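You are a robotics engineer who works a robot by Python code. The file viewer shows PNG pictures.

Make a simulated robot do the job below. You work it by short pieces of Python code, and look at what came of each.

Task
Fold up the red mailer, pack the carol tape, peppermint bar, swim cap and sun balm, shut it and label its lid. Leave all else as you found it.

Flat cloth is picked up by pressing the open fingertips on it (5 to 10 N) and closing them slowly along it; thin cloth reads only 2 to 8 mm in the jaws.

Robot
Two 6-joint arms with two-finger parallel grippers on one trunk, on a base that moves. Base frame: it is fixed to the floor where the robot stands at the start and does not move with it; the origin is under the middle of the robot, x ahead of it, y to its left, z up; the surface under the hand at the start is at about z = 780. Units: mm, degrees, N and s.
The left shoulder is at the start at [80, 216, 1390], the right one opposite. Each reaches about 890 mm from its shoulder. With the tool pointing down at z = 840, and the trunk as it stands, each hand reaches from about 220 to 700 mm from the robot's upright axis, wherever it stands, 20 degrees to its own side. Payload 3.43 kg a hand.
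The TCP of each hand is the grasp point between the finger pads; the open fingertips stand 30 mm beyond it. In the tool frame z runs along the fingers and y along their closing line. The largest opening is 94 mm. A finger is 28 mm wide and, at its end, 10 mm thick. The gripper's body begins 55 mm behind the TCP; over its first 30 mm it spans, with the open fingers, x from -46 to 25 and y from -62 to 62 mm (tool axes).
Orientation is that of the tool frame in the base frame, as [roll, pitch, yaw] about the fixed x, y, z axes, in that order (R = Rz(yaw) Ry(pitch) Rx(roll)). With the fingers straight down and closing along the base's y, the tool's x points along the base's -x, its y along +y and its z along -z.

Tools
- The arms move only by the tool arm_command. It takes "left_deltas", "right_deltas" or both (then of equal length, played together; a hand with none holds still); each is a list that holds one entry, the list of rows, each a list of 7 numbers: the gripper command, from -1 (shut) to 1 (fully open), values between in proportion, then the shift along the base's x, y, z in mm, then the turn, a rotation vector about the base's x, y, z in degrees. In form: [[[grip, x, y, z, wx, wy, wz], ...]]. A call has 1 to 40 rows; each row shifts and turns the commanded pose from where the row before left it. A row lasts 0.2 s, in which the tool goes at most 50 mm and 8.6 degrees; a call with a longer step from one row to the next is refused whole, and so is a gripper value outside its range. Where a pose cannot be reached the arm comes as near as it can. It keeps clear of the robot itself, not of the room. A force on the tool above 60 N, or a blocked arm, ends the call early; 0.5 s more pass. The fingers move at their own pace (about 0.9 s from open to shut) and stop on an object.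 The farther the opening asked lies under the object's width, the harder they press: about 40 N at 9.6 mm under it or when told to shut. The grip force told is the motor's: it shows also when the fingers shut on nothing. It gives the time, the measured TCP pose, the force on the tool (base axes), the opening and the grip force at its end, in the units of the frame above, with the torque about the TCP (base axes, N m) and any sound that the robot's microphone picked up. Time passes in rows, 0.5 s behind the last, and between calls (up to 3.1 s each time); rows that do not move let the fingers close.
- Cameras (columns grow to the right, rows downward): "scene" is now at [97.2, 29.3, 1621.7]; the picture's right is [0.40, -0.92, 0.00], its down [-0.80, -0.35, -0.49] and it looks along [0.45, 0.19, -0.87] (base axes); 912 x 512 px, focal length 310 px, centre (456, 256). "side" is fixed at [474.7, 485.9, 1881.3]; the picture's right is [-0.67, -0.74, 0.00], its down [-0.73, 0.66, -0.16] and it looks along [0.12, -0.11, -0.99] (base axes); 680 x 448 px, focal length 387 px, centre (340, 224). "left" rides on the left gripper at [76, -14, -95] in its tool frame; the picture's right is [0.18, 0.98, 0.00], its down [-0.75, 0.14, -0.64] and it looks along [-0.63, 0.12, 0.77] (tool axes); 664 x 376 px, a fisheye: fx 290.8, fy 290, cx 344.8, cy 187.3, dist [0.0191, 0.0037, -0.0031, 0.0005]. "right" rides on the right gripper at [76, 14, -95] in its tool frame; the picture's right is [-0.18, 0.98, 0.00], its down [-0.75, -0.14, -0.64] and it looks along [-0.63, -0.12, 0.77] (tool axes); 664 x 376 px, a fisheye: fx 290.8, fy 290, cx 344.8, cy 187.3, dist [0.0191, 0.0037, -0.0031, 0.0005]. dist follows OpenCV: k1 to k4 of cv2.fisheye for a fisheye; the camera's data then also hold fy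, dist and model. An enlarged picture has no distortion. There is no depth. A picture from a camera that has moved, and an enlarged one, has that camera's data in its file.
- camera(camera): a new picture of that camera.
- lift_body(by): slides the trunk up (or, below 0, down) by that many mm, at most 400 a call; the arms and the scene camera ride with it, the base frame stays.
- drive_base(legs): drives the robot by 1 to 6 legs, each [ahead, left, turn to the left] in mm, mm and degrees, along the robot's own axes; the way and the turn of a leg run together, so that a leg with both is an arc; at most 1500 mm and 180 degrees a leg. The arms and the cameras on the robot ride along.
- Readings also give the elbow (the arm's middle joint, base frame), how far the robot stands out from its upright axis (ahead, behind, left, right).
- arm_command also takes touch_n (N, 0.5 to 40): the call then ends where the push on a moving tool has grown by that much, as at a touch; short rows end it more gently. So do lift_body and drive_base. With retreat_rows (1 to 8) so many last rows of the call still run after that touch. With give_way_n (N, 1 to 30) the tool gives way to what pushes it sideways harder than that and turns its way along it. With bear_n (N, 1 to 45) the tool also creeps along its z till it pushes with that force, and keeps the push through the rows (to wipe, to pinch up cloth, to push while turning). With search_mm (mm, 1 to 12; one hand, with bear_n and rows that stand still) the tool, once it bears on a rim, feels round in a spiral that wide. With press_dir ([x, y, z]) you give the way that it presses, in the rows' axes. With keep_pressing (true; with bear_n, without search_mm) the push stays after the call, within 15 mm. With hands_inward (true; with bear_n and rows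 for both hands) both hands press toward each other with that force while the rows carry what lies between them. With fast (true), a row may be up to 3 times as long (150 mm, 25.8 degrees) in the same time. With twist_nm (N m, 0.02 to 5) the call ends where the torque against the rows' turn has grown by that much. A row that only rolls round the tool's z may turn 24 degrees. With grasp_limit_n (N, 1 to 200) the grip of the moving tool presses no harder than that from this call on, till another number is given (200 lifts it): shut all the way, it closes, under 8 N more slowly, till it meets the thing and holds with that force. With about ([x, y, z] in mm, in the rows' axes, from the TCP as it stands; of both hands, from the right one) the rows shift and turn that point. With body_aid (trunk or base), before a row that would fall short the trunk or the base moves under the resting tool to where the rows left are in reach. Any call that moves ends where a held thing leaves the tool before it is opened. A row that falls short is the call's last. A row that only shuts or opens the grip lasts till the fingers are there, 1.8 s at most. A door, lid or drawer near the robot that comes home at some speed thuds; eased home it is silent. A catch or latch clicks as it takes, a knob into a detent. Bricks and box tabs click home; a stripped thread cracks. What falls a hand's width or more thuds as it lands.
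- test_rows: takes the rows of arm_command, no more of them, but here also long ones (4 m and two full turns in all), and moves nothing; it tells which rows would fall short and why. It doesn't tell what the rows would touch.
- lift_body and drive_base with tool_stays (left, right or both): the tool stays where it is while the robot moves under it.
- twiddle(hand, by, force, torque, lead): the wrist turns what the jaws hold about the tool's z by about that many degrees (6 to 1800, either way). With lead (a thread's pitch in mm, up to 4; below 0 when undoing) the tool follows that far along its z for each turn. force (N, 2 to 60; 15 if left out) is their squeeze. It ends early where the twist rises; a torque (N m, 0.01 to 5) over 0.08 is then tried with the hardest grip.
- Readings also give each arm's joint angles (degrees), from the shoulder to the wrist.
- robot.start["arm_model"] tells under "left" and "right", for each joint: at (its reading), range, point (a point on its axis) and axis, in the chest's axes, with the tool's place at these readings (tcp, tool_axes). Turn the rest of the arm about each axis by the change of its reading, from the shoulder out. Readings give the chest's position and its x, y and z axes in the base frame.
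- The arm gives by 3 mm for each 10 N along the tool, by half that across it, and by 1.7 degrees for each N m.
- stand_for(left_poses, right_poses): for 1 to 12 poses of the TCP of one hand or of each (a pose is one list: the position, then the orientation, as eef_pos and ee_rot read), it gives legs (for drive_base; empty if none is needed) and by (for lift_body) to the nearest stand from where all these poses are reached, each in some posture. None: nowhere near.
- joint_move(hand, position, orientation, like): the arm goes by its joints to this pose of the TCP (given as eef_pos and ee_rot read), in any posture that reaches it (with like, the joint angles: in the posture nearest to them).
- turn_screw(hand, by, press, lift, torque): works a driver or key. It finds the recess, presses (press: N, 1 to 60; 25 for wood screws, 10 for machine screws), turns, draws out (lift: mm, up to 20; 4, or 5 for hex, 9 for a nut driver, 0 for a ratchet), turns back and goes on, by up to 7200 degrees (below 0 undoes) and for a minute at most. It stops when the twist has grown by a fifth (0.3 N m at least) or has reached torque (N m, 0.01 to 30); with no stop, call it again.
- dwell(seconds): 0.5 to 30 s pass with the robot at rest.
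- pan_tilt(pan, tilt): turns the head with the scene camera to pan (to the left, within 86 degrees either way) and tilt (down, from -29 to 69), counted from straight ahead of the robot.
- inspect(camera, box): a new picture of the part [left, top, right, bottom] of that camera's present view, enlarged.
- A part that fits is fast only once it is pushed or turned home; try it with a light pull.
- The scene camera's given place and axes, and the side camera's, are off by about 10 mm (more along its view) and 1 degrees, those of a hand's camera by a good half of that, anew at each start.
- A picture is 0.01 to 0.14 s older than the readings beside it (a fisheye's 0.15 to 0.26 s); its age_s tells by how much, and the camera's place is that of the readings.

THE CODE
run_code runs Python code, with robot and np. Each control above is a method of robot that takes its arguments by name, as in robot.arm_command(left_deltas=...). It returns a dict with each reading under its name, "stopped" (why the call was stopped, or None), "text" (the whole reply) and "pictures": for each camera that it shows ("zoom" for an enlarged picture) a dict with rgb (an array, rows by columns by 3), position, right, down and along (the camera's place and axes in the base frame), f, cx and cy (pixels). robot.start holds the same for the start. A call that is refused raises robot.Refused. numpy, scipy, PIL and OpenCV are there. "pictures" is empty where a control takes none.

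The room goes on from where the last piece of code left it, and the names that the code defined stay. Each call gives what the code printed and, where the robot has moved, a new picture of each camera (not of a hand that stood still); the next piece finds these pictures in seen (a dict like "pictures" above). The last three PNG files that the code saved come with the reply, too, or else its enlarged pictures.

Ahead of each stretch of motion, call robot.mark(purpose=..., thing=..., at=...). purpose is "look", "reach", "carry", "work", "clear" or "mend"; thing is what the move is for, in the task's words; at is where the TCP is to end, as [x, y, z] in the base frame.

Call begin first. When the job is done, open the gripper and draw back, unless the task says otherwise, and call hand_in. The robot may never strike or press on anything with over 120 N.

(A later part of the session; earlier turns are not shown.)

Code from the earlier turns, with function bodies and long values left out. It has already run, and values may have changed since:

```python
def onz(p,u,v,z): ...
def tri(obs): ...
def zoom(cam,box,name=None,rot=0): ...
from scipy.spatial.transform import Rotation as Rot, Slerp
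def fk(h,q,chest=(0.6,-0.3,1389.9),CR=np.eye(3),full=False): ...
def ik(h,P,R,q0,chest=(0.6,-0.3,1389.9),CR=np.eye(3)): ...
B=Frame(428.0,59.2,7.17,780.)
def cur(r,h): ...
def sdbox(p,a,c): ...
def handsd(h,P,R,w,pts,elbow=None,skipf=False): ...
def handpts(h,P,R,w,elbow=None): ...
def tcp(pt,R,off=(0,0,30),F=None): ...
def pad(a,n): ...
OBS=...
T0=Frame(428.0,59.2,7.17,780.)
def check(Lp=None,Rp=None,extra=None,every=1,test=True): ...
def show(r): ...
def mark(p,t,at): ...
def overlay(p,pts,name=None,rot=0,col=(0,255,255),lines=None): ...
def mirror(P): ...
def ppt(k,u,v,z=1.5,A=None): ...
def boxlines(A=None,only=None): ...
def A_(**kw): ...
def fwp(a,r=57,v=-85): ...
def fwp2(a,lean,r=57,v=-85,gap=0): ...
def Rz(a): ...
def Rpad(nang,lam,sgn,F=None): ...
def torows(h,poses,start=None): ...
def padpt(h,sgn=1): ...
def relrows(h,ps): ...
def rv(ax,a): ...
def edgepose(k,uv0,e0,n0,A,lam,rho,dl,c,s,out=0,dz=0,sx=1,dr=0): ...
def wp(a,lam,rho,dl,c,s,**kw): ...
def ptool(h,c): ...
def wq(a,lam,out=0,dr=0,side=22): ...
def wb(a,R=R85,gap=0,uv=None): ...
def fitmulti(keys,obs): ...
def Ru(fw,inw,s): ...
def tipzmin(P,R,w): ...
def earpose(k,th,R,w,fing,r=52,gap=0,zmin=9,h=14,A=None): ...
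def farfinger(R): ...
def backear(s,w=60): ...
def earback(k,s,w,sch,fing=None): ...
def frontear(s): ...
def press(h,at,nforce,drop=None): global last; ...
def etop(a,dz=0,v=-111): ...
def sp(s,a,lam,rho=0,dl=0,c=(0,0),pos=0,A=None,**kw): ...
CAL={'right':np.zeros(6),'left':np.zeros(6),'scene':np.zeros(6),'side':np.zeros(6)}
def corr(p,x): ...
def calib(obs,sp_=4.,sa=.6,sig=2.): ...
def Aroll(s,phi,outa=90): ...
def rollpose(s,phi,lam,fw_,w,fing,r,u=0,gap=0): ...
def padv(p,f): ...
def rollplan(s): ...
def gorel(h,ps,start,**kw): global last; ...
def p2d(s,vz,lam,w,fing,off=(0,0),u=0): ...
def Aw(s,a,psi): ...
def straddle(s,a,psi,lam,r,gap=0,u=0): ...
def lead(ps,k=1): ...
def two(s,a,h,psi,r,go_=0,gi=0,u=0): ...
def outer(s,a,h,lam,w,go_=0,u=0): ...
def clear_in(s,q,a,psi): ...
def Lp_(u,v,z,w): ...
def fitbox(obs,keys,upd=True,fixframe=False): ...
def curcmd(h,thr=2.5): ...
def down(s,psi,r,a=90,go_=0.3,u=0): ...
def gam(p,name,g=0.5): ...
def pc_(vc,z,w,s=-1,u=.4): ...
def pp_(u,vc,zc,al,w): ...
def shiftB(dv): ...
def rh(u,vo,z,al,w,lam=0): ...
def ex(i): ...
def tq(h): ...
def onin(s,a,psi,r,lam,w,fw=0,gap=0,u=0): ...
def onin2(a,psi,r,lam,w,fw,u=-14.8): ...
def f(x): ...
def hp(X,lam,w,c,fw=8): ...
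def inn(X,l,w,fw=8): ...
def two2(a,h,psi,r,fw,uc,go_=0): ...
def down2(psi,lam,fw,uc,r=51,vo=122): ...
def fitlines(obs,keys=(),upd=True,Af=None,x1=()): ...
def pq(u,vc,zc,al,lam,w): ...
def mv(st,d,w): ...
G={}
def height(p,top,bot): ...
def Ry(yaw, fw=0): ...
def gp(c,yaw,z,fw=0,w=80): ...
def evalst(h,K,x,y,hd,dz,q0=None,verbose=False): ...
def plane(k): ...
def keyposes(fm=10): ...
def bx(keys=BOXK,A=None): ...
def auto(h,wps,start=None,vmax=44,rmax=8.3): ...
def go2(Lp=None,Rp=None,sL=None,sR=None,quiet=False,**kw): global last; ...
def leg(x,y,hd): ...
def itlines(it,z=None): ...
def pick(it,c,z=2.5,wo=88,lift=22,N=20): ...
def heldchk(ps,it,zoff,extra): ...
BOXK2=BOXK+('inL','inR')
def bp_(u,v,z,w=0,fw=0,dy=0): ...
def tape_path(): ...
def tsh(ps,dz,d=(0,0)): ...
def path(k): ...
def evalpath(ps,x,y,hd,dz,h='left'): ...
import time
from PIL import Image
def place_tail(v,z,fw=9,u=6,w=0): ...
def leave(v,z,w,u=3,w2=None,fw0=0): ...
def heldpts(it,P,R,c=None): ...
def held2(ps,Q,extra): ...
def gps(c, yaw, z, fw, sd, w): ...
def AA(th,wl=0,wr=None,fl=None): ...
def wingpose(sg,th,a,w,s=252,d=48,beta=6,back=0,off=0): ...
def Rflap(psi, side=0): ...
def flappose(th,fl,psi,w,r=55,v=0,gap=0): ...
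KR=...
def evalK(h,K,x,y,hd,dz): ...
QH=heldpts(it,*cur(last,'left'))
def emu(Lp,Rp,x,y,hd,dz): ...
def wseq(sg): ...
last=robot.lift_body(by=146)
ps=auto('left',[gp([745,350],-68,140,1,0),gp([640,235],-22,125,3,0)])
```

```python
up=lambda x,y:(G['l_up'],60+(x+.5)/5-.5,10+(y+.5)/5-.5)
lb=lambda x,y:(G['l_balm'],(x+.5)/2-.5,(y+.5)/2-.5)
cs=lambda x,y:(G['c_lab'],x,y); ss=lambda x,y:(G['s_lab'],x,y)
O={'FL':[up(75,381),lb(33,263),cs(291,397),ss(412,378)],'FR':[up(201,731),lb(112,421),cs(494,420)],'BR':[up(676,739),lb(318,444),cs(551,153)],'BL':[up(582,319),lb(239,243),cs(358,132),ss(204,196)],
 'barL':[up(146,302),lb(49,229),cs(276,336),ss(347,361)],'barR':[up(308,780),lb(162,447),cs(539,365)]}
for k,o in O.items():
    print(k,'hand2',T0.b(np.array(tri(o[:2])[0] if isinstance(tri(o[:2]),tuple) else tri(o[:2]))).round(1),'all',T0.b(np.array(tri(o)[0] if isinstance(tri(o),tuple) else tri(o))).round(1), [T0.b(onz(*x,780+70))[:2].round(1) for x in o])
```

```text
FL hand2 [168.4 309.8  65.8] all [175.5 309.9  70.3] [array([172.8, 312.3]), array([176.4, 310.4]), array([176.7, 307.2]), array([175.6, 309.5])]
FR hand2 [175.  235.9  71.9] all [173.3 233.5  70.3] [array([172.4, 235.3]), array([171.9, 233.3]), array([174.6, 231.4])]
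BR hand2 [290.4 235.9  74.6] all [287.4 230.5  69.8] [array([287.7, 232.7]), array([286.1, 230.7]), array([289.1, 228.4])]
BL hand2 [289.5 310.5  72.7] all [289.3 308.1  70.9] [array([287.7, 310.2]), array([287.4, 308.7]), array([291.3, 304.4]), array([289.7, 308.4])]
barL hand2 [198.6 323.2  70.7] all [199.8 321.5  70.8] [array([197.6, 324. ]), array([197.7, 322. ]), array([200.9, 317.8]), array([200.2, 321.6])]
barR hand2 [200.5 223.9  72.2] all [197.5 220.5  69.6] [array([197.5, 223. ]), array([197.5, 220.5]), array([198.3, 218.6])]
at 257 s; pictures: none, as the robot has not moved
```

```python
LB=dict(c=T0.w([230.5,271.5,70]),yaw=T0.yaw-1.2,L=114,W=76.5)
def Rhor(yaw,pitch,cam):  # tool z along yaw, pitched down; closing vertical; cam=+1 camera to the left
    z=np.array([np.cos(np.radians(pitch)),0,-np.sin(np.radians(pitch))]); x=np.array([0,cam,0.]); R=np.stack([x,np.cross(z,x),z],1)
    return Rot.from_euler('z',yaw,degrees=True).as_matrix()@R
def labpose(c,yaw,tilt,dy,cam,w=0,depth=16,back=0):
    """label centre c (as if level), heading yaw; tilt about its far end; hand yawed dy against the label"""
    Rz=Rot.from_euler('z',yaw,degrees=True).as_matrix(); Rt=Rot.from_euler('y',tilt,degrees=True).as_matrix()
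    R=Rz@Rt@Rhor(dy,0,cam); tip=c+Rz@(np.array([57,0,0])+Rt@[-114+depth,0,0])
    return (tip-R@[0,0,30+back],R,w)
def armeval(h,ps,x,y,hd,dz,q0=None):
    CR=Rot.from_euler('z',hd,degrees=True).as_matrix(); ch=np.array([x,y,1390.+dz]); q=q0 or [0,0,0,90,0,-60,0]; o=[]
    for P,R,w in ps:
        q,e=ik(h,P,R,q,ch,CR); J=fk(h,q,ch,CR,True)[2]; el=(J[3]-ch)@CR; wr=(P-205*R[:,2]-ch)@CR
        fa=min(np.hypot(*(el+t*(wr-el))[:2]) for t in np.linspace(.3,1,8))
        o.append((e,q[3],q[5],np.hypot(max(el[0]-30,0),el[1]),fa,q[4],q[6]))
    return np.array(o)
for st in ((60,0,0,110),(20,-60,9,105),(100,73,-11,100)): print(st,armeval('left',wseq(1)[-3:],*st).round(0))
```

```text
(60, 0, 0, 110) [[  0. 112. -70. 289. 210. -31.  67.]
 [  0.  97. -66. 315. 171. -57. 100.]
 [  0. 104. -76. 346. 139. -56.  97.]]
(20, -60, 9, 105) [[  0. 109. -62. 254. 225. -22.  45.]
 [  0.  97. -45. 287. 211. -54.  81.]
 [  0. 106. -51. 323. 199. -54.  76.]]
(100, 73, -11, 100) [[  0. 113. -86. 304. 178. -36.  88.]
 [  0.  96. -89. 301. 124. -53. 112.]
 [  0. 102. -99. 313.  88. -51. 108.]]
at 257 s; pictures: none, as the robot has not moved
```

```python
import itertools
WL=[wseq(1)[i] for i in (0,1,3,5,6)]; WR=[wseq(-1)[i] for i in (0,1,3,5,6)]
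FLp=[flappose(52,4,15,67,gap=15),flappose(40,70,12,67),flappose(26,106,30,67)]
def marg(o): return min((1-o[:,0]).min()*20+19 if o[:,0].max()>.5 else 99,(o[:,1]-20).min(),(145-o[:,1]).min()*2,(115-np.abs(o[:,2])).min()*3,(o[:,3]-185).min(),(o[:,4]-180).min())
lidc=B.w([1,0,76.5])
res=[]
t0=time.time()
for x,y,hd in itertools.product((-70,-30,10),(-150,-110,-70,-30,10),(0,9,18)):
    m1=min(marg(armeval('left',WL,x,y,hd,104)),marg(armeval('right',WR,x,y,hd,104)))
    m2=min(marg(armeval('left',FLp,x,y,hd,104)),marg(armeval('right',[KR['bs']],x,y,hd,104)))
    o=[x,y,hd,round(m1),round(m2)]
    if m1>0:
      for h,cam,dy in (('left',1,0),('left',1,-15),('right',-1,0),('right',-1,20)):
        pk=[labpose(LB['c'],LB['yaw'],0,dy,cam,back=b) for b in (35,0)]; ly=[labpose(lidc,B.yaw,8,dy,cam,back=b) for b in (0,35)]
        o.append((h[0],dy,round(marg(armeval(h,pk,x,y,hd,-40))),round(marg(armeval(h,ly,x,y,hd,-40)))))
    print(o)
print(time.time()-t0)
```

```text
[-70, -150, 0, 22, -1482, ('l', 0, 24, 38), ('l', -15, -8, 49), ('r', 0, -3763, -15), ('r', 20, -3209, 18)]
[-70, -150, 9, 37, -1021, ('l', 0, 13, 30), ('l', -15, -196, 48), ('r', 0, -3334, -2), ('r', 20, -2746, 28)]
[-70, -150, 18, 33, -584, ('l', 0, -94, 21), ('l', -15, -472, 43), ('r', 0, -2888, 10), ('r', 20, -2269, 37)]
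[-70, -110, 0, 33, -1279, ('l', 0, 32, 25), ('l', -15, 17, 46), ('r', 0, -3260, -6), ('r', 20, -2705, 28)]
[-70, -110, 9, 44, -831, ('l', 0, 23, 16), ('l', -15, -1, 40), ('r', 0, -2839, 5), ('r', 20, -2250, 37)]
[-70, -110, 18, 35, -413, ('l', 0, 6, 6), ('l', -15, -224, 31), ('r', 0, -2403, 16), ('r', 20, -1786, 44)]
[-70, -70, 0, 33, -1112, ('l', 0, 38, 12), ('l', -15, 28, 34), ('r', 0, -2777, 4), ('r', 20, -2225, 38)]
[-70, -70, 9, 42, -678, ('l', 0, 30, 3), ('l', -15, 18, 26), ('r', 0, -2364, 14), ('r', 20, -1780, 45)]
[-70, -70, 18, 32, -279, ('l', 0, 17, -9), ('l', -15, -8, 17), ('r', 0, -1941, 23), ('r', 20, -1330, 49)]
[-70, -30, 0, 34, -981, ('l', 0, 42, 2), ('l', -15, 35, 21), ('r', 0, -2315, 15), ('r', 20, -1771, 47)]
[-70, -30, 9, 34, -562, ('l', 0, 35, -10), ('l', -15, 26, 12), ('r', 0, -1911, 25), ('r', 20, -1337, 50)]
[-70, -30, 18, 24, -182, ('l', 0, 24, -23), ('l', -15, 12, 2), ('r', 0, -1501, 32), ('r', 20, -904, 48)]
[-70, 10, 0, 31, -886, ('l', 0, 45, -8), ('l', -15, 40, 9), ('r', 0, -1876, 28), ('r', 20, -1344, 50)]
[-70, 10, 9, 22, -482, ('l', 0, 38, -21), ('l', -15, 32, -1), ('r', 0, -1482, 36), ('r', 20, -924, 46)]
[-70, 10, 18, 1, -123, ('l', 0, 28, -35), ('l', -15, 20, -13), ('r', 0, -1085, 42), ('r', 20, -509, 16)]
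[-30, -150, 0, 17, -1021, ('l', 0, 34, 24), ('l', -15, 18, 49), ('r', 0, -3478, -34), ('r', 20, -2884, 2)]
[-30, -150, 9, 27, -575, ('l', 0, 28, 18), ('l', -15, 6, 46), ('r', 0, -3078, -21), ('r', 20, -2450, 12)]
[-30, -150, 18, 30, -152, ('l', 0, 16, 9), ('l', -15, -134, 39), ('r', 0, -2658, -10), ('r', 20, -2001, 20)]
[-30, -110, 0, 24, -817, ('l', 0, 41, 7), ('l', -15, 29, 36), ('r', 0, -2975, -26), ('r', 20, -2379, 15)]
[-30, -110, 9, 32, -384, ('l', 0, 35, 0), ('l', -15, 22, 30), ('r', 0, -2583, -15), ('r', 20, -1955, 22)]
[-30, -110, 18, 26, -8, ('l', 0, 26, -9), ('l', -15, 7, 23), ('r', 0, -2176, -6), ('r', 20, -1521, 30)]
[-30, -70, 0, 24, -649, ('l', 0, 46, -7), ('l', -15, 37, 19), ('r', 0, -2492, -16), ('r', 20, -1898, 28)]
[-30, -70, 9, 31, -231, ('l', 0, 40, -16), ('l', -15, 31, 12), ('r', 0, -2110, -7), ('r', 20, -1486, 35)]
[-30, -70, 18, 23, 6, ('l', 0, 32, -25), ('l', -15, 20, 4), ('r', 0, -1716, 0), ('r', 20, -1068, 41)]
[-30, -30, 0, 25, -520, ('l', 0, 42, -18), ('l', -15, 43, 2), ('r', 0, -2031, -4), ('r', 20, -1445, 41)]
[-30, -30, 9, 24, -117, ('l', 0, 44, -29), ('l', -15, 37, -5), ('r', 0, -1659, 3), ('r', 20, -1045, 47)]
[-30, -30, 18, 15, -6, ('l', 0, 36, -40), ('l', -15, 28, -14), ('r', 0, -1278, 8), ('r', 20, -645, 50)]
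[-30, 10, 0, 18, -427, ('l', 0, 32, -28), ('l', -15, 48, -11), ('r', 0, -1593, 11), ('r', 20, -1021, 50)]
[-30, 10, 9, 9, -39, ('l', 0, 45, -39), ('l', -15, 42, -20), ('r', 0, -1232, 16), ('r', 20, -635, 49)]
[-30, 10, 18, -1, -21]
[10, -150, 0, 1, -579, ('l', 0, 42, -4), ('l', -15, 29, 41), ('r', 0, -3227, -56), ('r', 20, -2594, -19)]
[10, -150, 9, 10, -149, ('l', 0, 37, -4), ('l', -15, 23, 37), ('r', 0, -2856, -44), ('r', 20, -2191, -12)]
[10, -150, 18, 18, 16, ('l', 0, 30, -8), ('l', -15, 11, 32), ('r', 0, -2465, -34), ('r', 20, -1771, -6)]
[10, -110, 0, 14, -373, ('l', 0, 48, -22), ('l', -15, 38, 13), ('r', 0, -2725, -50), ('r', 20, -2090, -7)]
[10, -110, 9, 22, -4, ('l', 0, 43, -25), ('l', -15, 33, 13), ('r', 0, -2364, -40), ('r', 20, -1698, -2)]
[10, -110, 18, 19, 15, ('l', 0, 37, -29), ('l', -15, 24, 9), ('r', 0, -1986, -33), ('r', 20, -1295, 2)]
[10, -70, 0, 17, -206, ('l', 0, 34, -35), ('l', -15, 45, -10), ('r', 0, -2245, -42), ('r', 20, -1611, 9)]
[10, -70, 9, 22, 12, ('l', 0, 48, -40), ('l', -15, 40, -11), ('r', 0, -1894, -36), ('r', 20, -1232, 13)]
[10, -70, 18, 16, 6, ('l', 0, 42, -47), ('l', -15, 33, -15), ('r', 0, -1528, -32), ('r', 20, -846, 13)]
[10, -30, 0, 14, -77, ('l', 0, 19, -44), ('l', -15, 50, -27), ('r', 0, -1786, -32), ('r', 20, -1160, 28)]
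[10, -30, 9, 9, 10, ('l', 0, 36, -52), ('l', -15, 46, -30), ('r', 0, -1445, -30), ('r', 20, -795, 31)]
[10, -30, 18, 2, -4, ('l', 0, 45, -62), ('l', -15, 39, -35), ('r', 0, -1093, -30), ('r', 20, -427, 32)]
[10, 10, 0, -2, -8]
[10, 10, 9, -9, 1]
[10, 10, 18, -17, -17]
53.339232206344604
at 257 s; pictures: none, as the robot has not moved
```

```python
def Rflap(psi,side=0,sg=1):
    p=np.radians(psi); z=np.array([np.sin(p),0,-np.cos(p)]); x=np.array([0,sg,0.]); R=np.stack([x,np.cross(z,x),z],1)
    return B.R@R@Rot.from_euler('y',-side,degrees=True).as_matrix()
def flappose(th,fl,psi,w,r=55,v=0,gap=0,sg=-1):
    R=Rflap(psi,0,sg); A=AA(th,90,90,fl); X=B.w(ppt('flap',295.5+r,v,-gap,A))
    n1=B.R@np.array([np.cos(np.radians(psi)),0,np.sin(np.radians(psi))])
    return (X+n1*w/2-R@[0,0,30],R,w)
FRp=[flappose(52,4,12,67,gap=15),flappose(40,70,8,67),flappose(26,106,30,67),flappose(0,90,30,94)]
RbL=Ru(0,35,1); BS=[(tcp([90,0,45],RbL),RbL,0)]
for x,y,hd in itertools.product((-60,-40,-20),(-190,-160,-130),(0,6,12)):
    m1=min(marg(armeval('left',WL,x,y,hd,104)),marg(armeval('right',WR,x,y,hd,104)))
    o=[x,y,hd,round(m1),round(marg(armeval('right',FRp,x,y,hd,104))),round(marg(armeval('left',BS,x,y,hd,104)))]
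    for h,cam,dy in (('left',-1,0),('left',-1,-8)):
        pk=[labpose(LB['c'],LB['yaw'],0,dy,cam,back=b) for b in (35,0)]; ly=[labpose(lidc,B.yaw,8,dy,cam,back=b) for b in (0,35)]
        o.append((dy,round(marg(armeval(h,pk,x,y,hd,-50))),round(marg(armeval(h,ly,x,y,hd,-50)))))
    print(o)
```

```text
[-60, -190, 0, 5, -13, -306, (0, 21, 47), (-8, 7, 49)]
[-60, -190, 6, 21, -4, -546, (0, 14, 43), (-8, -8, 50)]
[-60, -190, 12, 31, 6, -808, (0, 0, 39), (-8, -151, 47)]
[-60, -160, 0, 21, -9, -243, (0, 29, 39), (-8, 20, 48)]
[-60, -160, 6, 30, 1, -491, (0, 23, 34), (-8, 14, 45)]
[-60, -160, 12, 37, 11, -759, (0, 16, 28), (-8, -2, 41)]
[-60, -130, 0, 31, -2, -199, (0, 35, 28), (-8, 28, 40)]
[-60, -130, 6, 37, 8, -454, (0, 30, 23), (-8, 23, 36)]
[-60, -130, 12, 41, 16, -728, (0, 24, 17), (-8, 15, 30)]
[-40, -190, 0, -2, -19, -89, (0, 27, 43), (-8, 17, 49)]
[-40, -190, 6, 18, -9, -322, (0, 22, 39), (-8, 10, 49)]
[-40, -190, 12, 25, 2, -577, (0, 14, 35), (-8, -8, 46)]
[-40, -160, 0, 18, -13, -23, (0, 34, 33), (-8, 26, 45)]
[-40, -160, 6, 25, -2, -264, (0, 29, 28), (-8, 21, 41)]
[-40, -160, 12, 31, 7, -525, (0, 23, 23), (-8, 14, 37)]
[-40, -130, 0, 26, -6, -8, (0, 39, 20), (-8, 33, 34)]
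[-40, -130, 6, 31, 4, -225, (0, 35, 15), (-8, 29, 30)]
[-40, -130, 12, 36, 14, -492, (0, 30, 10), (-8, 23, 25)]
[-20, -190, 0, -11, -24, 7, (0, 32, 38), (-8, 23, 49)]
[-20, -190, 6, 11, -13, -103, (0, 28, 34), (-8, 18, 47)]
[-20, -190, 12, 18, -2, -352, (0, 22, 30), (-8, 10, 44)]
[-20, -160, 0, 11, -17, 12, (0, 38, 23), (-8, 31, 40)]
[-20, -160, 6, 18, -6, -43, (0, 34, 20), (-8, 27, 36)]
[-20, -160, 12, 24, 5, -297, (0, 30, 16), (-8, 22, 33)]
[-20, -130, 0, 20, -9, 15, (0, 43, 9), (-8, 38, 25)]
[-20, -130, 6, 26, 3, -8, (0, 40, 6), (-8, 34, 22)]
[-20, -130, 12, 31, 14, -261, (0, 35, 1), (-8, 29, 18)]
at 257 s; pictures: none, as the robot has not moved
```

```python
for v0 in (-35,):
  FLp=[flappose(52,4,12,67,gap=15,v=v0,sg=1),flappose(40,70,8,67,v=v0,sg=1),flappose(26,106,30,67,v=v0,sg=1),flappose(0,90,30,94,v=v0,sg=1)]
  Rb=Ru(5,38,-1); BS=[(tcp([90,v0,50],Rb),Rb,0)]
  for x,y,hd in itertools.product((-45,-30,-15),(-170,-145,-120),(10,14,18)):
    m1=min(marg(armeval('left',WL,x,y,hd,104)),marg(armeval('right',WR,x,y,hd,104)))
    o=[x,y,hd,round(m1),round(marg(armeval('left',FLp,x,y,hd,104))),round(marg(armeval('right',BS,x,y,hd,104)))]
    for h,cam,dy in (('left',-1,0),('left',-1,-8)):
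        pk=[labpose(LB['c'],LB['yaw'],0,dy,cam,back=b) for b in (35,0)]; ly=[labpose(lidc,B.yaw,8,dy,cam,back=b) for b in (0,35)]
        o.append((dy,round(marg(armeval(h,pk,x,y,hd,-50))),round(marg(armeval(h,ly,x,y,hd,-50)))))
    print(o)
```

```text
[-45, -170, 10, 29, 27, -446, (0, 21, 30), (-8, 10, 43)]
[-45, -170, 14, 33, 23, -256, (0, 16, 27), (-8, -2, 40)]
[-45, -170, 18, 36, 17, -74, (0, 7, 23), (-8, -74, 37)]
[-45, -145, 10, 34, 23, -337, (0, 28, 20), (-8, 20, 34)]
[-45, -145, 14, 37, 17, -153, (0, 23, 16), (-8, 14, 31)]
[-45, -145, 18, 33, 11, -8, (0, 17, 12), (-8, 3, 27)]
[-45, -120, 10, 37, 18, -243, (0, 32, 10), (-8, 26, 24)]
[-45, -120, 14, 34, 12, -65, (0, 28, 6), (-8, 21, 20)]
[-45, -120, 18, 30, 5, 5, (0, 23, 2), (-8, 15, 17)]
[-30, -170, 10, 24, 27, -280, (0, 26, 26), (-8, 17, 40)]
[-30, -170, 14, 28, 24, -93, (0, 22, 22), (-8, 11, 38)]
[-30, -170, 18, 32, 18, 3, (0, 16, 19), (-8, -2, 35)]
[-30, -145, 10, 30, 25, -171, (0, 32, 15), (-8, 25, 30)]
[-30, -145, 14, 33, 19, -8, (0, 28, 11), (-8, 20, 27)]
[-30, -145, 18, 29, 12, 11, (0, 23, 7), (-8, 14, 23)]
[-30, -120, 10, 33, 19, -78, (0, 36, 4), (-8, 30, 19)]
[-30, -120, 14, 30, 13, 4, (0, 32, -1), (-8, 26, 15)]
[-30, -120, 18, 27, 6, 16, (0, 28, -5), (-8, 21, 12)]
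[-15, -170, 10, 18, 25, -117, (0, 31, 20), (-8, 22, 37)]
[-15, -170, 14, 22, 26, 1, (0, 27, 17), (-8, 18, 35)]
[-15, -170, 18, 26, 21, 15, (0, 22, 14), (-8, 11, 31)]
[-15, -145, 10, 24, 25, -8, (0, 35, 7), (-8, 29, 25)]
[-15, -145, 14, 28, 21, 10, (0, 32, 4), (-8, 25, 22)]
[-15, -145, 18, 27, 15, 20, (0, 28, 1), (-8, 20, 19)]
[-15, -120, 10, 29, 21, 3, (0, 40, -5), (-8, 34, 12)]
[-15, -120, 14, 27, 15, 16, (0, 36, -8), (-8, 31, 9)]
[-15, -120, 18, 24, 8, 23, (0, 32, -11), (-8, 26, 6)]
at 257 s; pictures: none, as the robot has not moved
```

```python
print(list(G.keys()))
s=robot.camera(camera='side')['pictures']['side']
def circ(x,y,r,z): 
    a=np.radians(np.arange(0,361,15)); X=np.stack([x+r*np.cos(a),y+r*np.sin(a),z+0*a],1); return list(zip(X[:-1],X[1:]))
z=zoom('side',[400,130,680,420])
im=overlay(z,[[320,-153,0],[320,-186,0]],None,lines=circ(101,73,280,150)+circ(-15,-170,280,150)); Image.fromarray((255*(im/255)**.7).astype(np.uint8)).resize((1360,896)).save('a.png')
c_=robot.camera(camera='scene')['pictures']['scene']
im=overlay(c_,[[320,-153,0],[320,-186,0]],None,lines=circ(101,73,280,150)+circ(-15,-170,280,150)); Image.fromarray(im).resize((1368,768)).save('b.png')
st=robot.start['pictures']['side']
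im=overlay(st,[[320,-153,0],[320,-186,0]],None,lines=circ(0,0,280,150)+circ(-15,-170,280,150)); Image.fromarray((255*(im/255)**.7).astype(np.uint8)).resize((1360,896)).save('c.png')
print(last['stands out'],robot.start['stands out'])
```

```text
['s1', 's2', 's3', 'c1', 'c2', 'c3', 's4', 'c4', 'l1', 'l_balm', 'lz_label', 'lz_pose', 'l_up', 'c_lab', 's_lab']
[677.0, 408.0, 559.0, 353.0] [582.0, 332.0, 456.0, 311.0]
at 257 s; pictures: a.png, b.png, c.png
```

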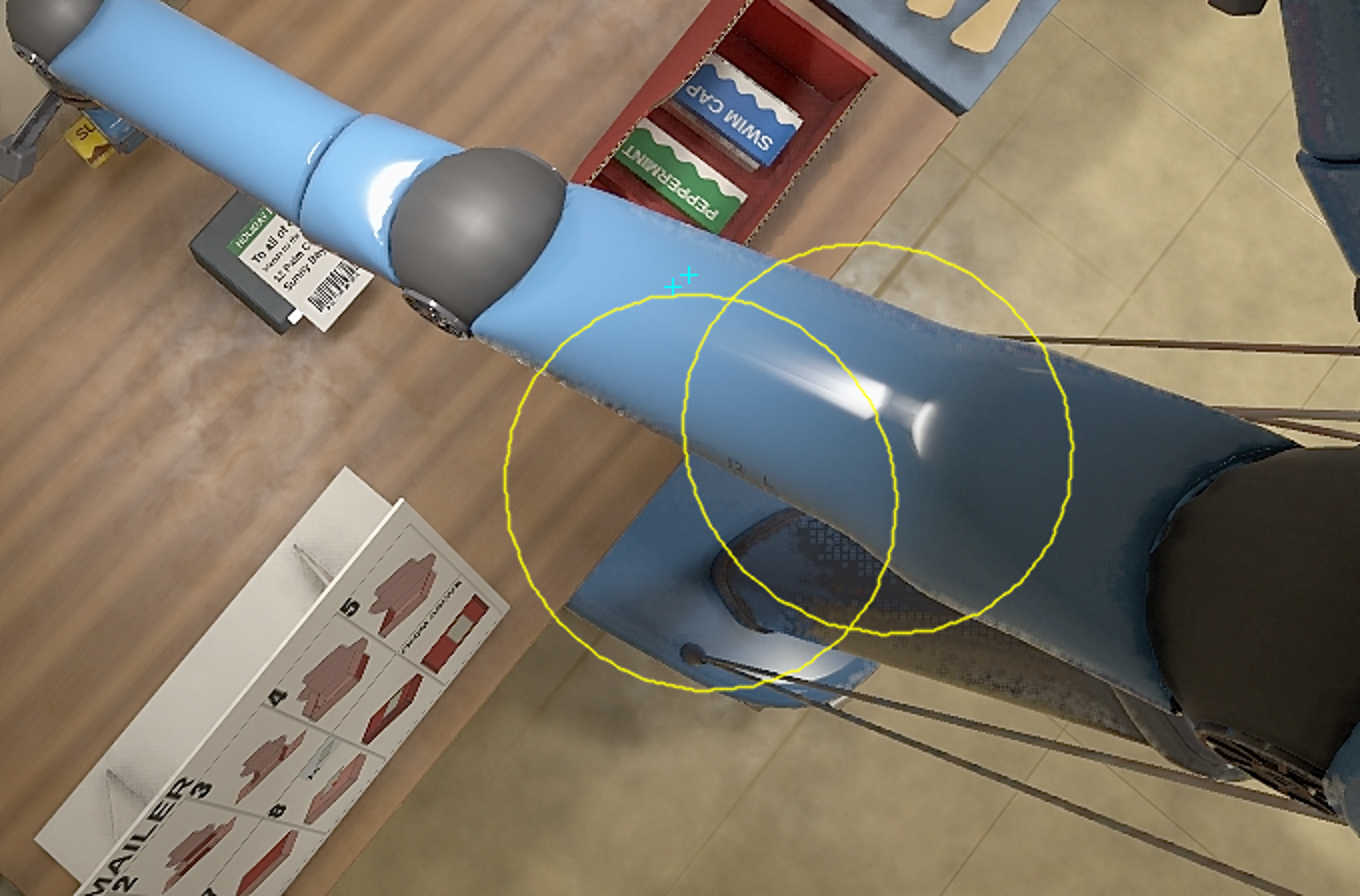

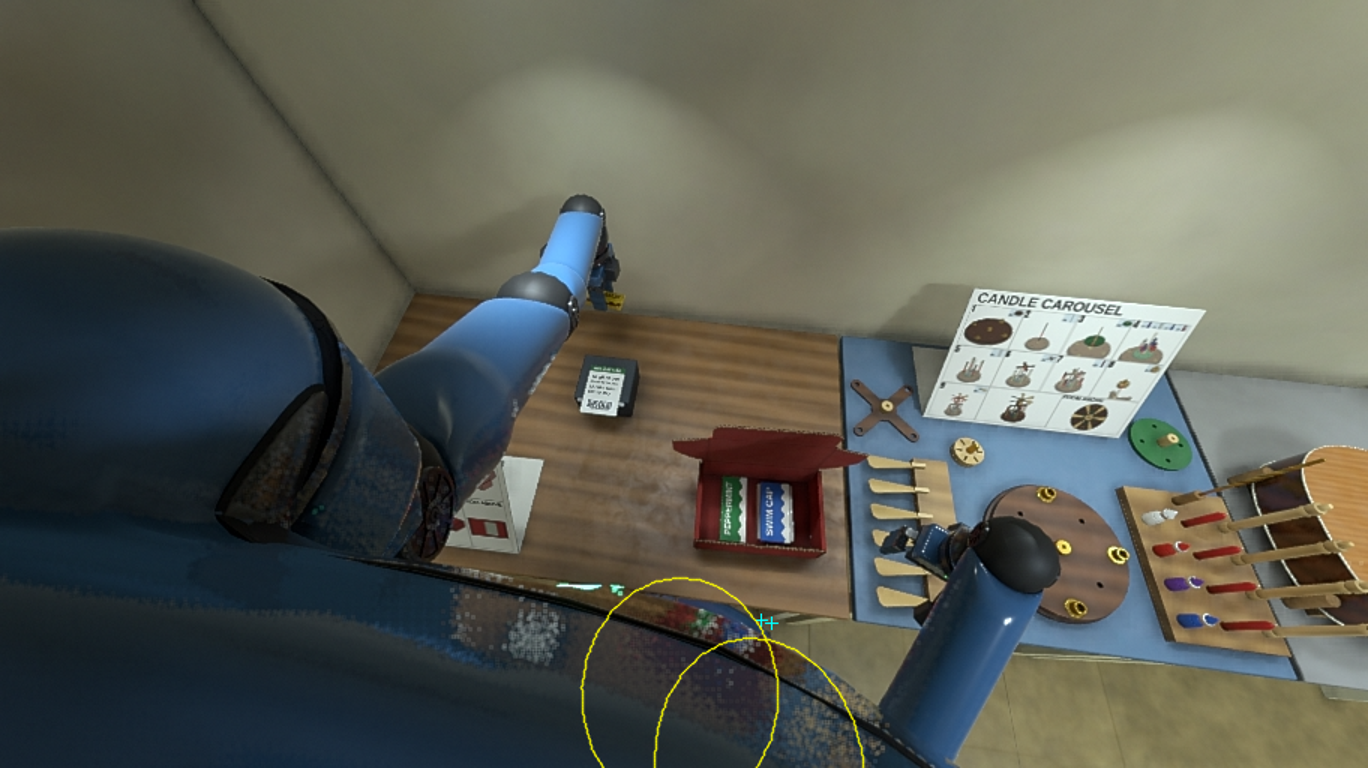

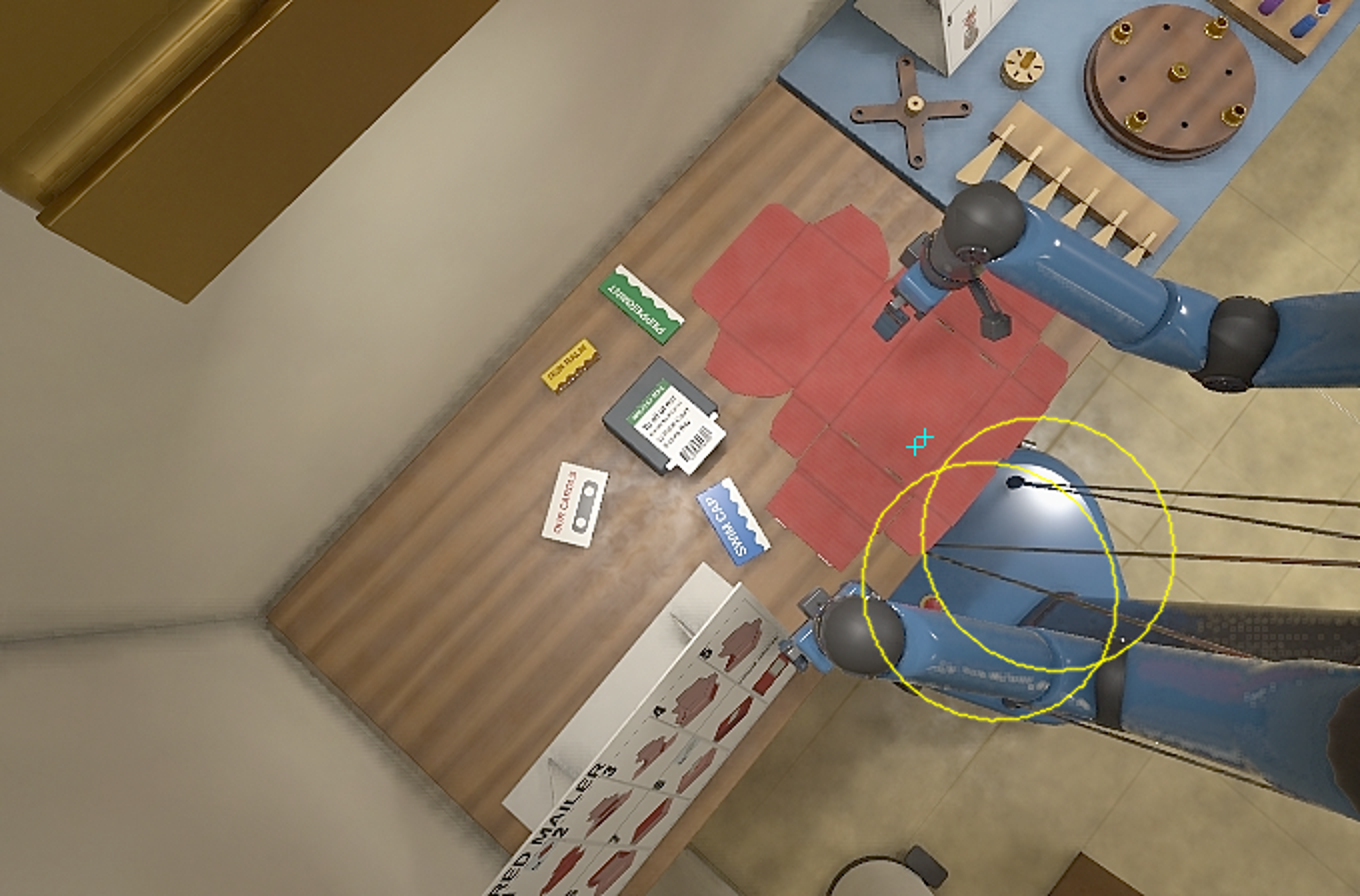

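```python
def basegap(x,y,hd,pts):
    C=np.array([[157*np.cos(np.radians(hd+a)),157*np.sin(np.radians(hd+a))] for a in (60,-60,180)])+[x,y]
    S=np.vstack([np.linspace(C[i],C[(i+1)%3],40) for i in range(3)])
    return min(np.linalg.norm(S-p,axis=1).min()-175 for p in pts)
def simlegs(legs):
    x,y,h=last['robot x, y, heading']; o=[]
    for a,l,t in legs:
        for i in range(20):
            hm=np.radians(h+t/40); x+=(a*np.cos(hm)-l*np.sin(hm))/20; y+=(a*np.sin(hm)+l*np.cos(hm))/20; h+=t/20; o.append((x,y,h))
    return o
LEGS=[np.array(p) for p in ((320,-153),(324,-186),(330,-230),(334,-265))]
o=simlegs([leg(-15,-170,18)]); print([round(basegap(*p,LEGS)) for p in o],o[-1])
def leg2(a,b):
    x0,y0,h0=a; x,y,hd=b; th=np.radians(hd-h0); d=Rot.from_euler('z',-(h0+np.degrees(th)/2),degrees=True).as_matrix()[:2,:2]@[x-x0,y-y0]
    if abs(th)>1e-6: d=d/(np.sin(th/2)/(th/2))
    return [float(d[0]),float(d[1]),float(hd-h0)]
mid=(25,10,0); L2=[leg(*mid),leg2(mid,(-15,-170,18))]; o=simlegs(L2); print([round(basegap(*p,LEGS)) for p in o],o[-1]); print(basegap(*last['robot x, y, heading'],LEGS))
```

```text
[11, 12, 14, 15, 17, 20, 22, 25, 28, 32, 35, 39, 42, 45, 47, 51, 53, 54, 56, 58] (np.float64(-15.003063691830992), np.float64(-170.00645071446084), 18.0)
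[12, 13, 15, 16, 18, 19, 21, 23, 24, 26, 27, 29, 31, 33, 34, 36, 38, 40, 41, 43, 44, 44, 45, 46, 47, 48, 49, 50, 52, 53, 53, 54, 55, 56, 57, 57, 57, 57, 57, 58] (np.float64(-15.000696246044058), np.float64(-170.00208958010327), 18.0)
10.2666057468997
at 257 s; pictures: none, as the robot has not moved
```

```python
LG=leg(-15,-170,18)
ps=auto('left',[gp([770,345],-66,142,1,0),gp([718,255],-25,128,4,0)])
check(ps,None,extra=bx(BOXK2)); held2(ps,QH,bx(BOXK2))
def ride(h,pose,legs,Q=None):
    x0,y0,h0=last['robot x, y, heading']; ch=np.array(last['chest position']); CR=np.array(last['chest axes']).T
    q,e=ik(h,pose[0],pose[1],last[h+'_joint angles'],ch,CR); el=fk(h,q,ch,CR,True)[2][3]; res={}; ex=bx(BOXK2); out=[]
    for i,(x,y,hd) in enumerate(simlegs(legs)):
        M=Rot.from_euler('z',hd-h0,degrees=True).as_matrix(); f=lambda p:M@(p-[x0,y0,0])+[x,y,0]
        P,R,E=f(pose[0]),M@pose[1],f(el); out.append((P,R,pose[2])); X=T0.b(handpts(h,P,R,pose[2],E))
        for k,(a,c) in OBS.items(): res[k]=min(res.get(k,999),round(sdbox(X,np.array(a),np.array(c)).min()))
        for k,pts in ex.items(): res[k]=min(res.get(k,999),round(handsd(h,P,R,pose[2],pts,E).min()))
    print(h,'end',out[-1][0].round(0),{k:v for k,v in res.items() if v<70}); return out
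o=ride('left',(*ps[-1][:2],35),[LG]); held2(o,QH,bx(BOXK2)); ride('right',(*cur(last,'right'),94),[LG]);
```

```text
left n 8 ikerr 0.0 qmin [ 10.1  20.8   0.   32.8   0.6 -89.  -93.8] qmax [ 23.3  45.1   0.   71.6   1.7 -76.8 -24.2] dq 10.5 step 28.1 8.2
   {'wall': (26, 0)}
   hands apart 388 at 7
    every row is in reach
  held {}
left end [436. 287. 939.] {'disp': 55, 'wingL': 65}
  held {}
right end [ 387. -306. 1025.] {}
at 257 s; pictures: scene, side
```

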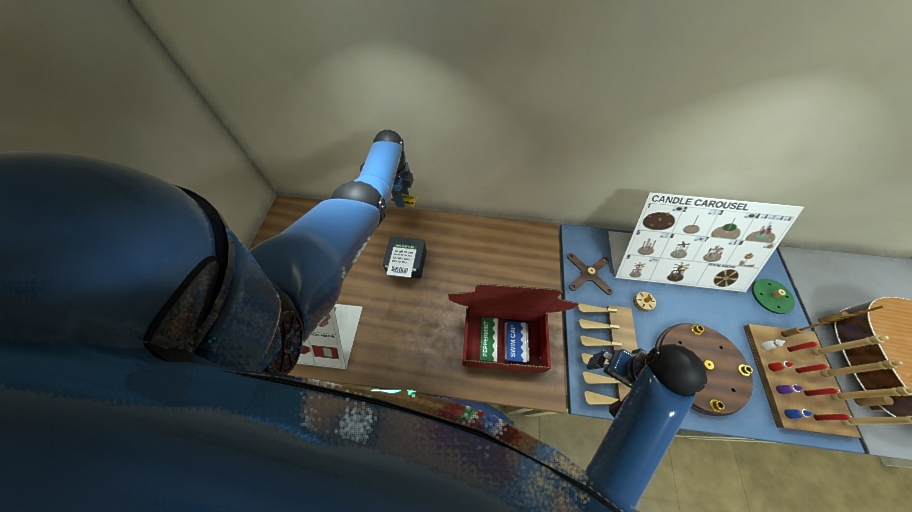

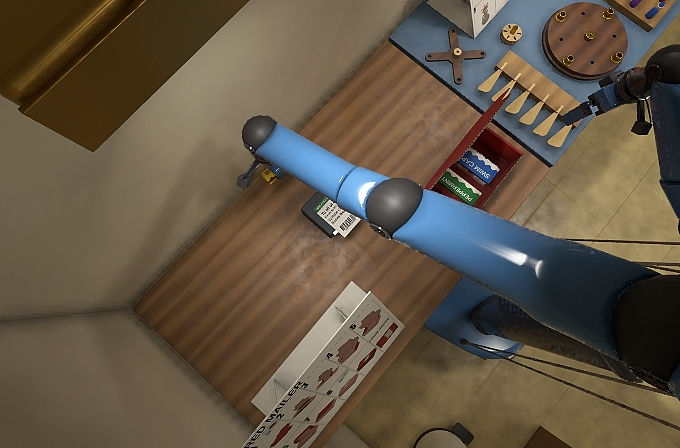

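```python
ST=(-15,-170,18)
print(emu(wseq(1),wseq(-1),*ST,104))
print(emu(wseq(1)[-1:]+FLp,wseq(-1)[-1:]+[(BS[0][0]+[0,-120,120],BS[0][1],0)]+BS,*ST,104))
for dy in (0,-8):
  for cam in (1,-1):
    pk=[labpose(LB['c'],LB['yaw'],0,dy,cam,back=b) for b in (35,0)]; ly=[labpose(lidc,B.yaw,8,dy,cam,back=b) for b in (0,35)]
    print(dy,cam,emu([gp([450,250],10,150,45)]+pk+ly,None,*ST,-50)); print(armeval('left',pk+ly,*ST,-50).round(0))
print(emu([bp_(-2,175,96,0,6),bp_(3,44,15)],None,*ST,104))
```

```text
every row is in reach
every row is in reach
0 1 left hand would fall short: row 2, 3, 4, 5 (row 2: joint 6 at its end (1 is at the shoulder); short by 32.0 mm and 17.0 degrees; another posture of the arm reaches the last pose; with body_aid the robot looks for a place from which the rows are in reach)
[[   0.   53.   39.  317.  409.  -61.  -35.]
 [   0.   42.   40.  347.  439.  -55.  -43.]
 [   6.   99.   37.  276.  206.   88. -172.]
 [   5.  103.   43.  302.  194.   89. -172.]]
0 -1 left hand would fall short: row 4, 5 (row 4: joint 4 at its end (1 is at the shoulder); short by 157.0 mm and 4.0 degrees; another posture of the arm reaches the last pose; with body_aid the robot looks for a place from which the rows are in reach)
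[[  0.  53. -39. 317. 409. 119. -35.]
 [  0.  42. -40. 347. 439. 125. -43.]
 [  0. 101.  37. 276. 206.  92.   3.]
 [  0. 104.  43. 302. 194.  92.   4.]]
-8 1 left hand would fall short: row 2, 3, 4 (row 2: joint 6 at its end (1 is at the shoulder); short by 34.0 mm and 19.0 degrees; another posture of the arm reaches the last pose; with body_aid the robot looks for a place from which the rows are in reach)
[[   0.   44.   51.  350.  443.  -68.  -33.]
 [   0.   31.   50.  382.  472.  -61.  -41.]
 [   2.  102.   22.  278.  218.   87. -172.]
 [   0.  106.   26.  304.  211.   87. -172.]]
-8 -1 left hand would fall short: row 4, 5 (row 4: joint 4 at its end (1 is at the shoulder); short by 79.0 mm and 2.0 degrees; another posture of the arm reaches the last pose; with body_aid the robot looks for a place from which the rows are in reach)
[[  0.  44. -51. 350. 443. 112. -33.]
 [  0.  31. -50. 382. 472. 119. -41.]
 [  0. 102.  22. 278. 218.  89.   6.]
 [  0. 106.  26. 304. 211.  88.   8.]]
every row is in reach
at 257 s; pictures: scene, side
```

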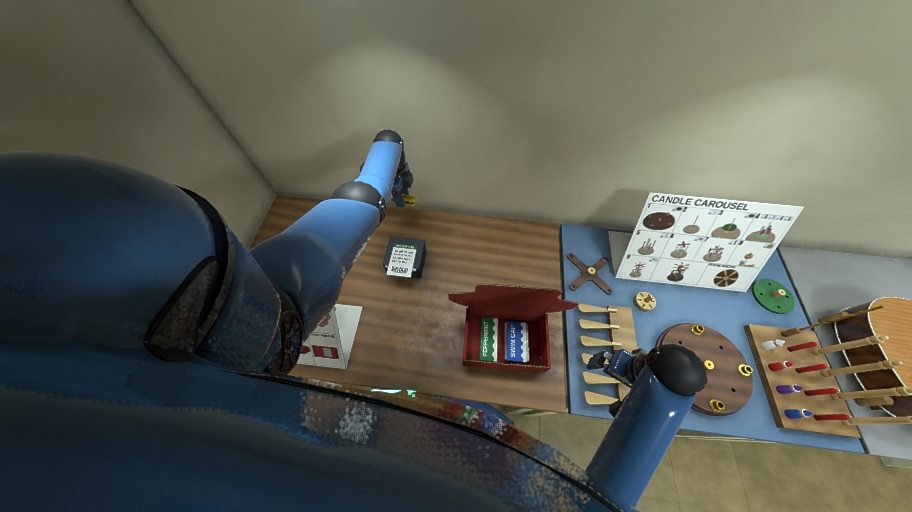

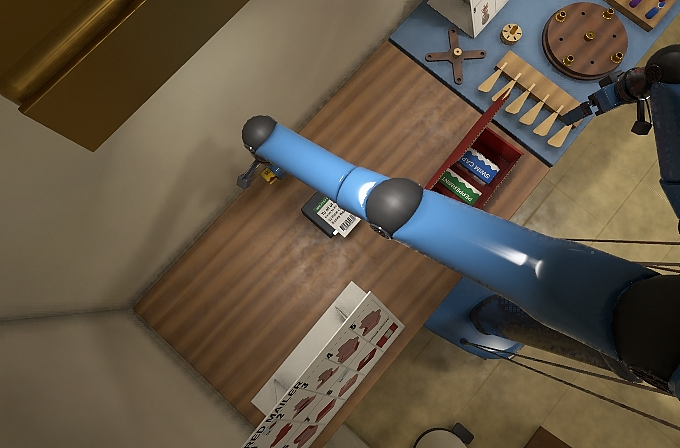

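```python
go2(ps,None,quiet=True)
if last['stopped'] is None:
    last=robot.drive_base(legs=[LG]); show(last); print(last['robot x, y, heading'])
```

```text
left tcp [426.8 291.3 941.2] tip(box) [ 15.3 299.3 131.3] rot [ 179.9    3.9 -175.5] F(box) [ 1.4  0.3 -0.2] w 35.2 gf 12.2
right tcp [ 386.6 -301.5 1024.1] tip(box) [-116.7 -279.5  214.2] rot [ 179.7    5.6 -169.9] F(box) [-0.8  0.7  0.1] w 94.1 gf 0.2
stopped: None | t 262.2 | chest [-14.1, -170.9, 1493.5] | stops so far: 3, the hardest at 76 N
[-14.4, -171.6, 18.5]
at 262 s; pictures: scene, right, left, side
```

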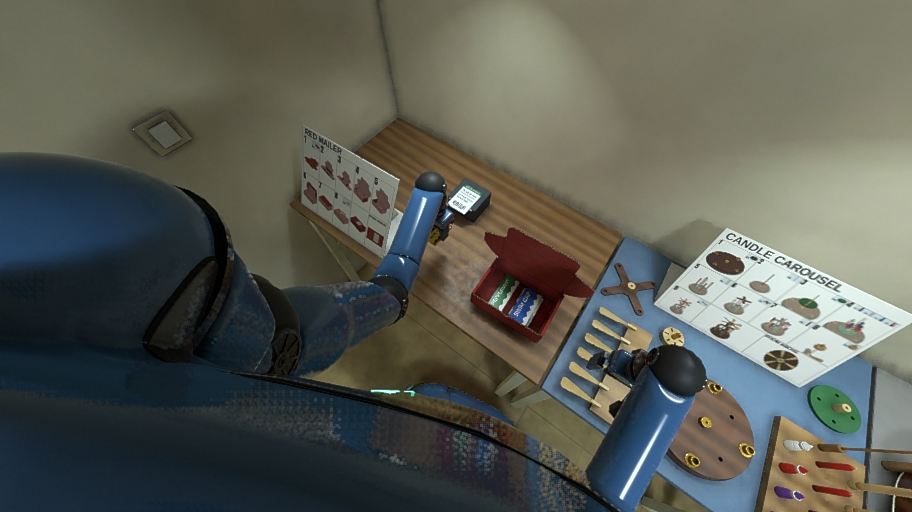

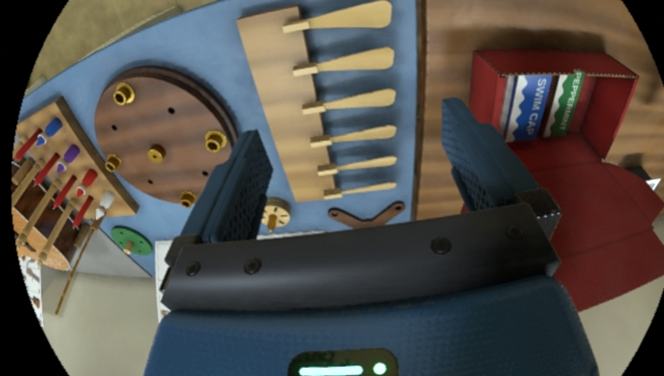

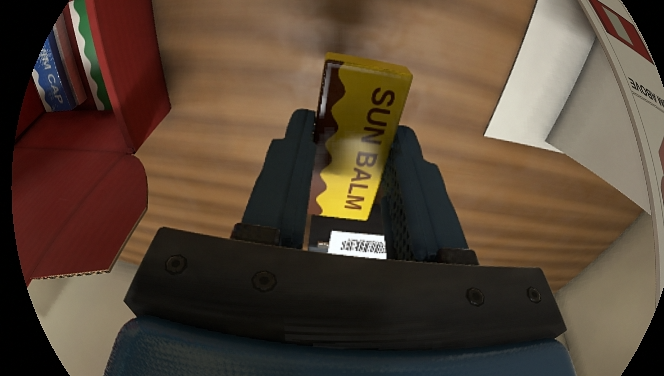

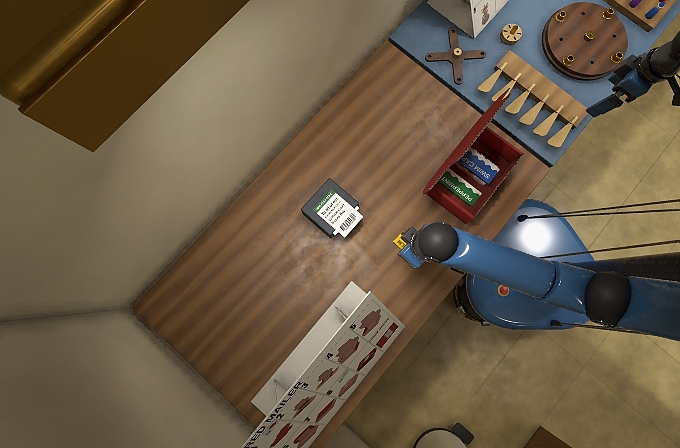

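```python
z=zoom('scene',[290,120,410,260]); Image.fromarray(z['rgb']).resize((1368,768)).save('a.png')
z=zoom('side',[250,280,420,448]); Image.fromarray(z['rgb']).rotate(-48,expand=True,resample=Image.BICUBIC).resize((1400,1400)).save('b.png')
pl=corr(robot.camera(camera='left')['pictures']['left'],CAL['left']); pr=corr(robot.camera(camera='right')['pictures']['right'],CAL['right'])
L=boxlines(only=('front','back','lid','flap','wingL','wingR','outL','outR'))
im=np.vstack([overlay(pl,[],None,lines=L),overlay(pr,[],None,lines=L)]); Image.fromarray((255*(im/255)**.7).astype(np.uint8)).resize((1328,1504)).save('c.png')
```

```text
at 262 s; pictures: a.png, b.png, c.png
```

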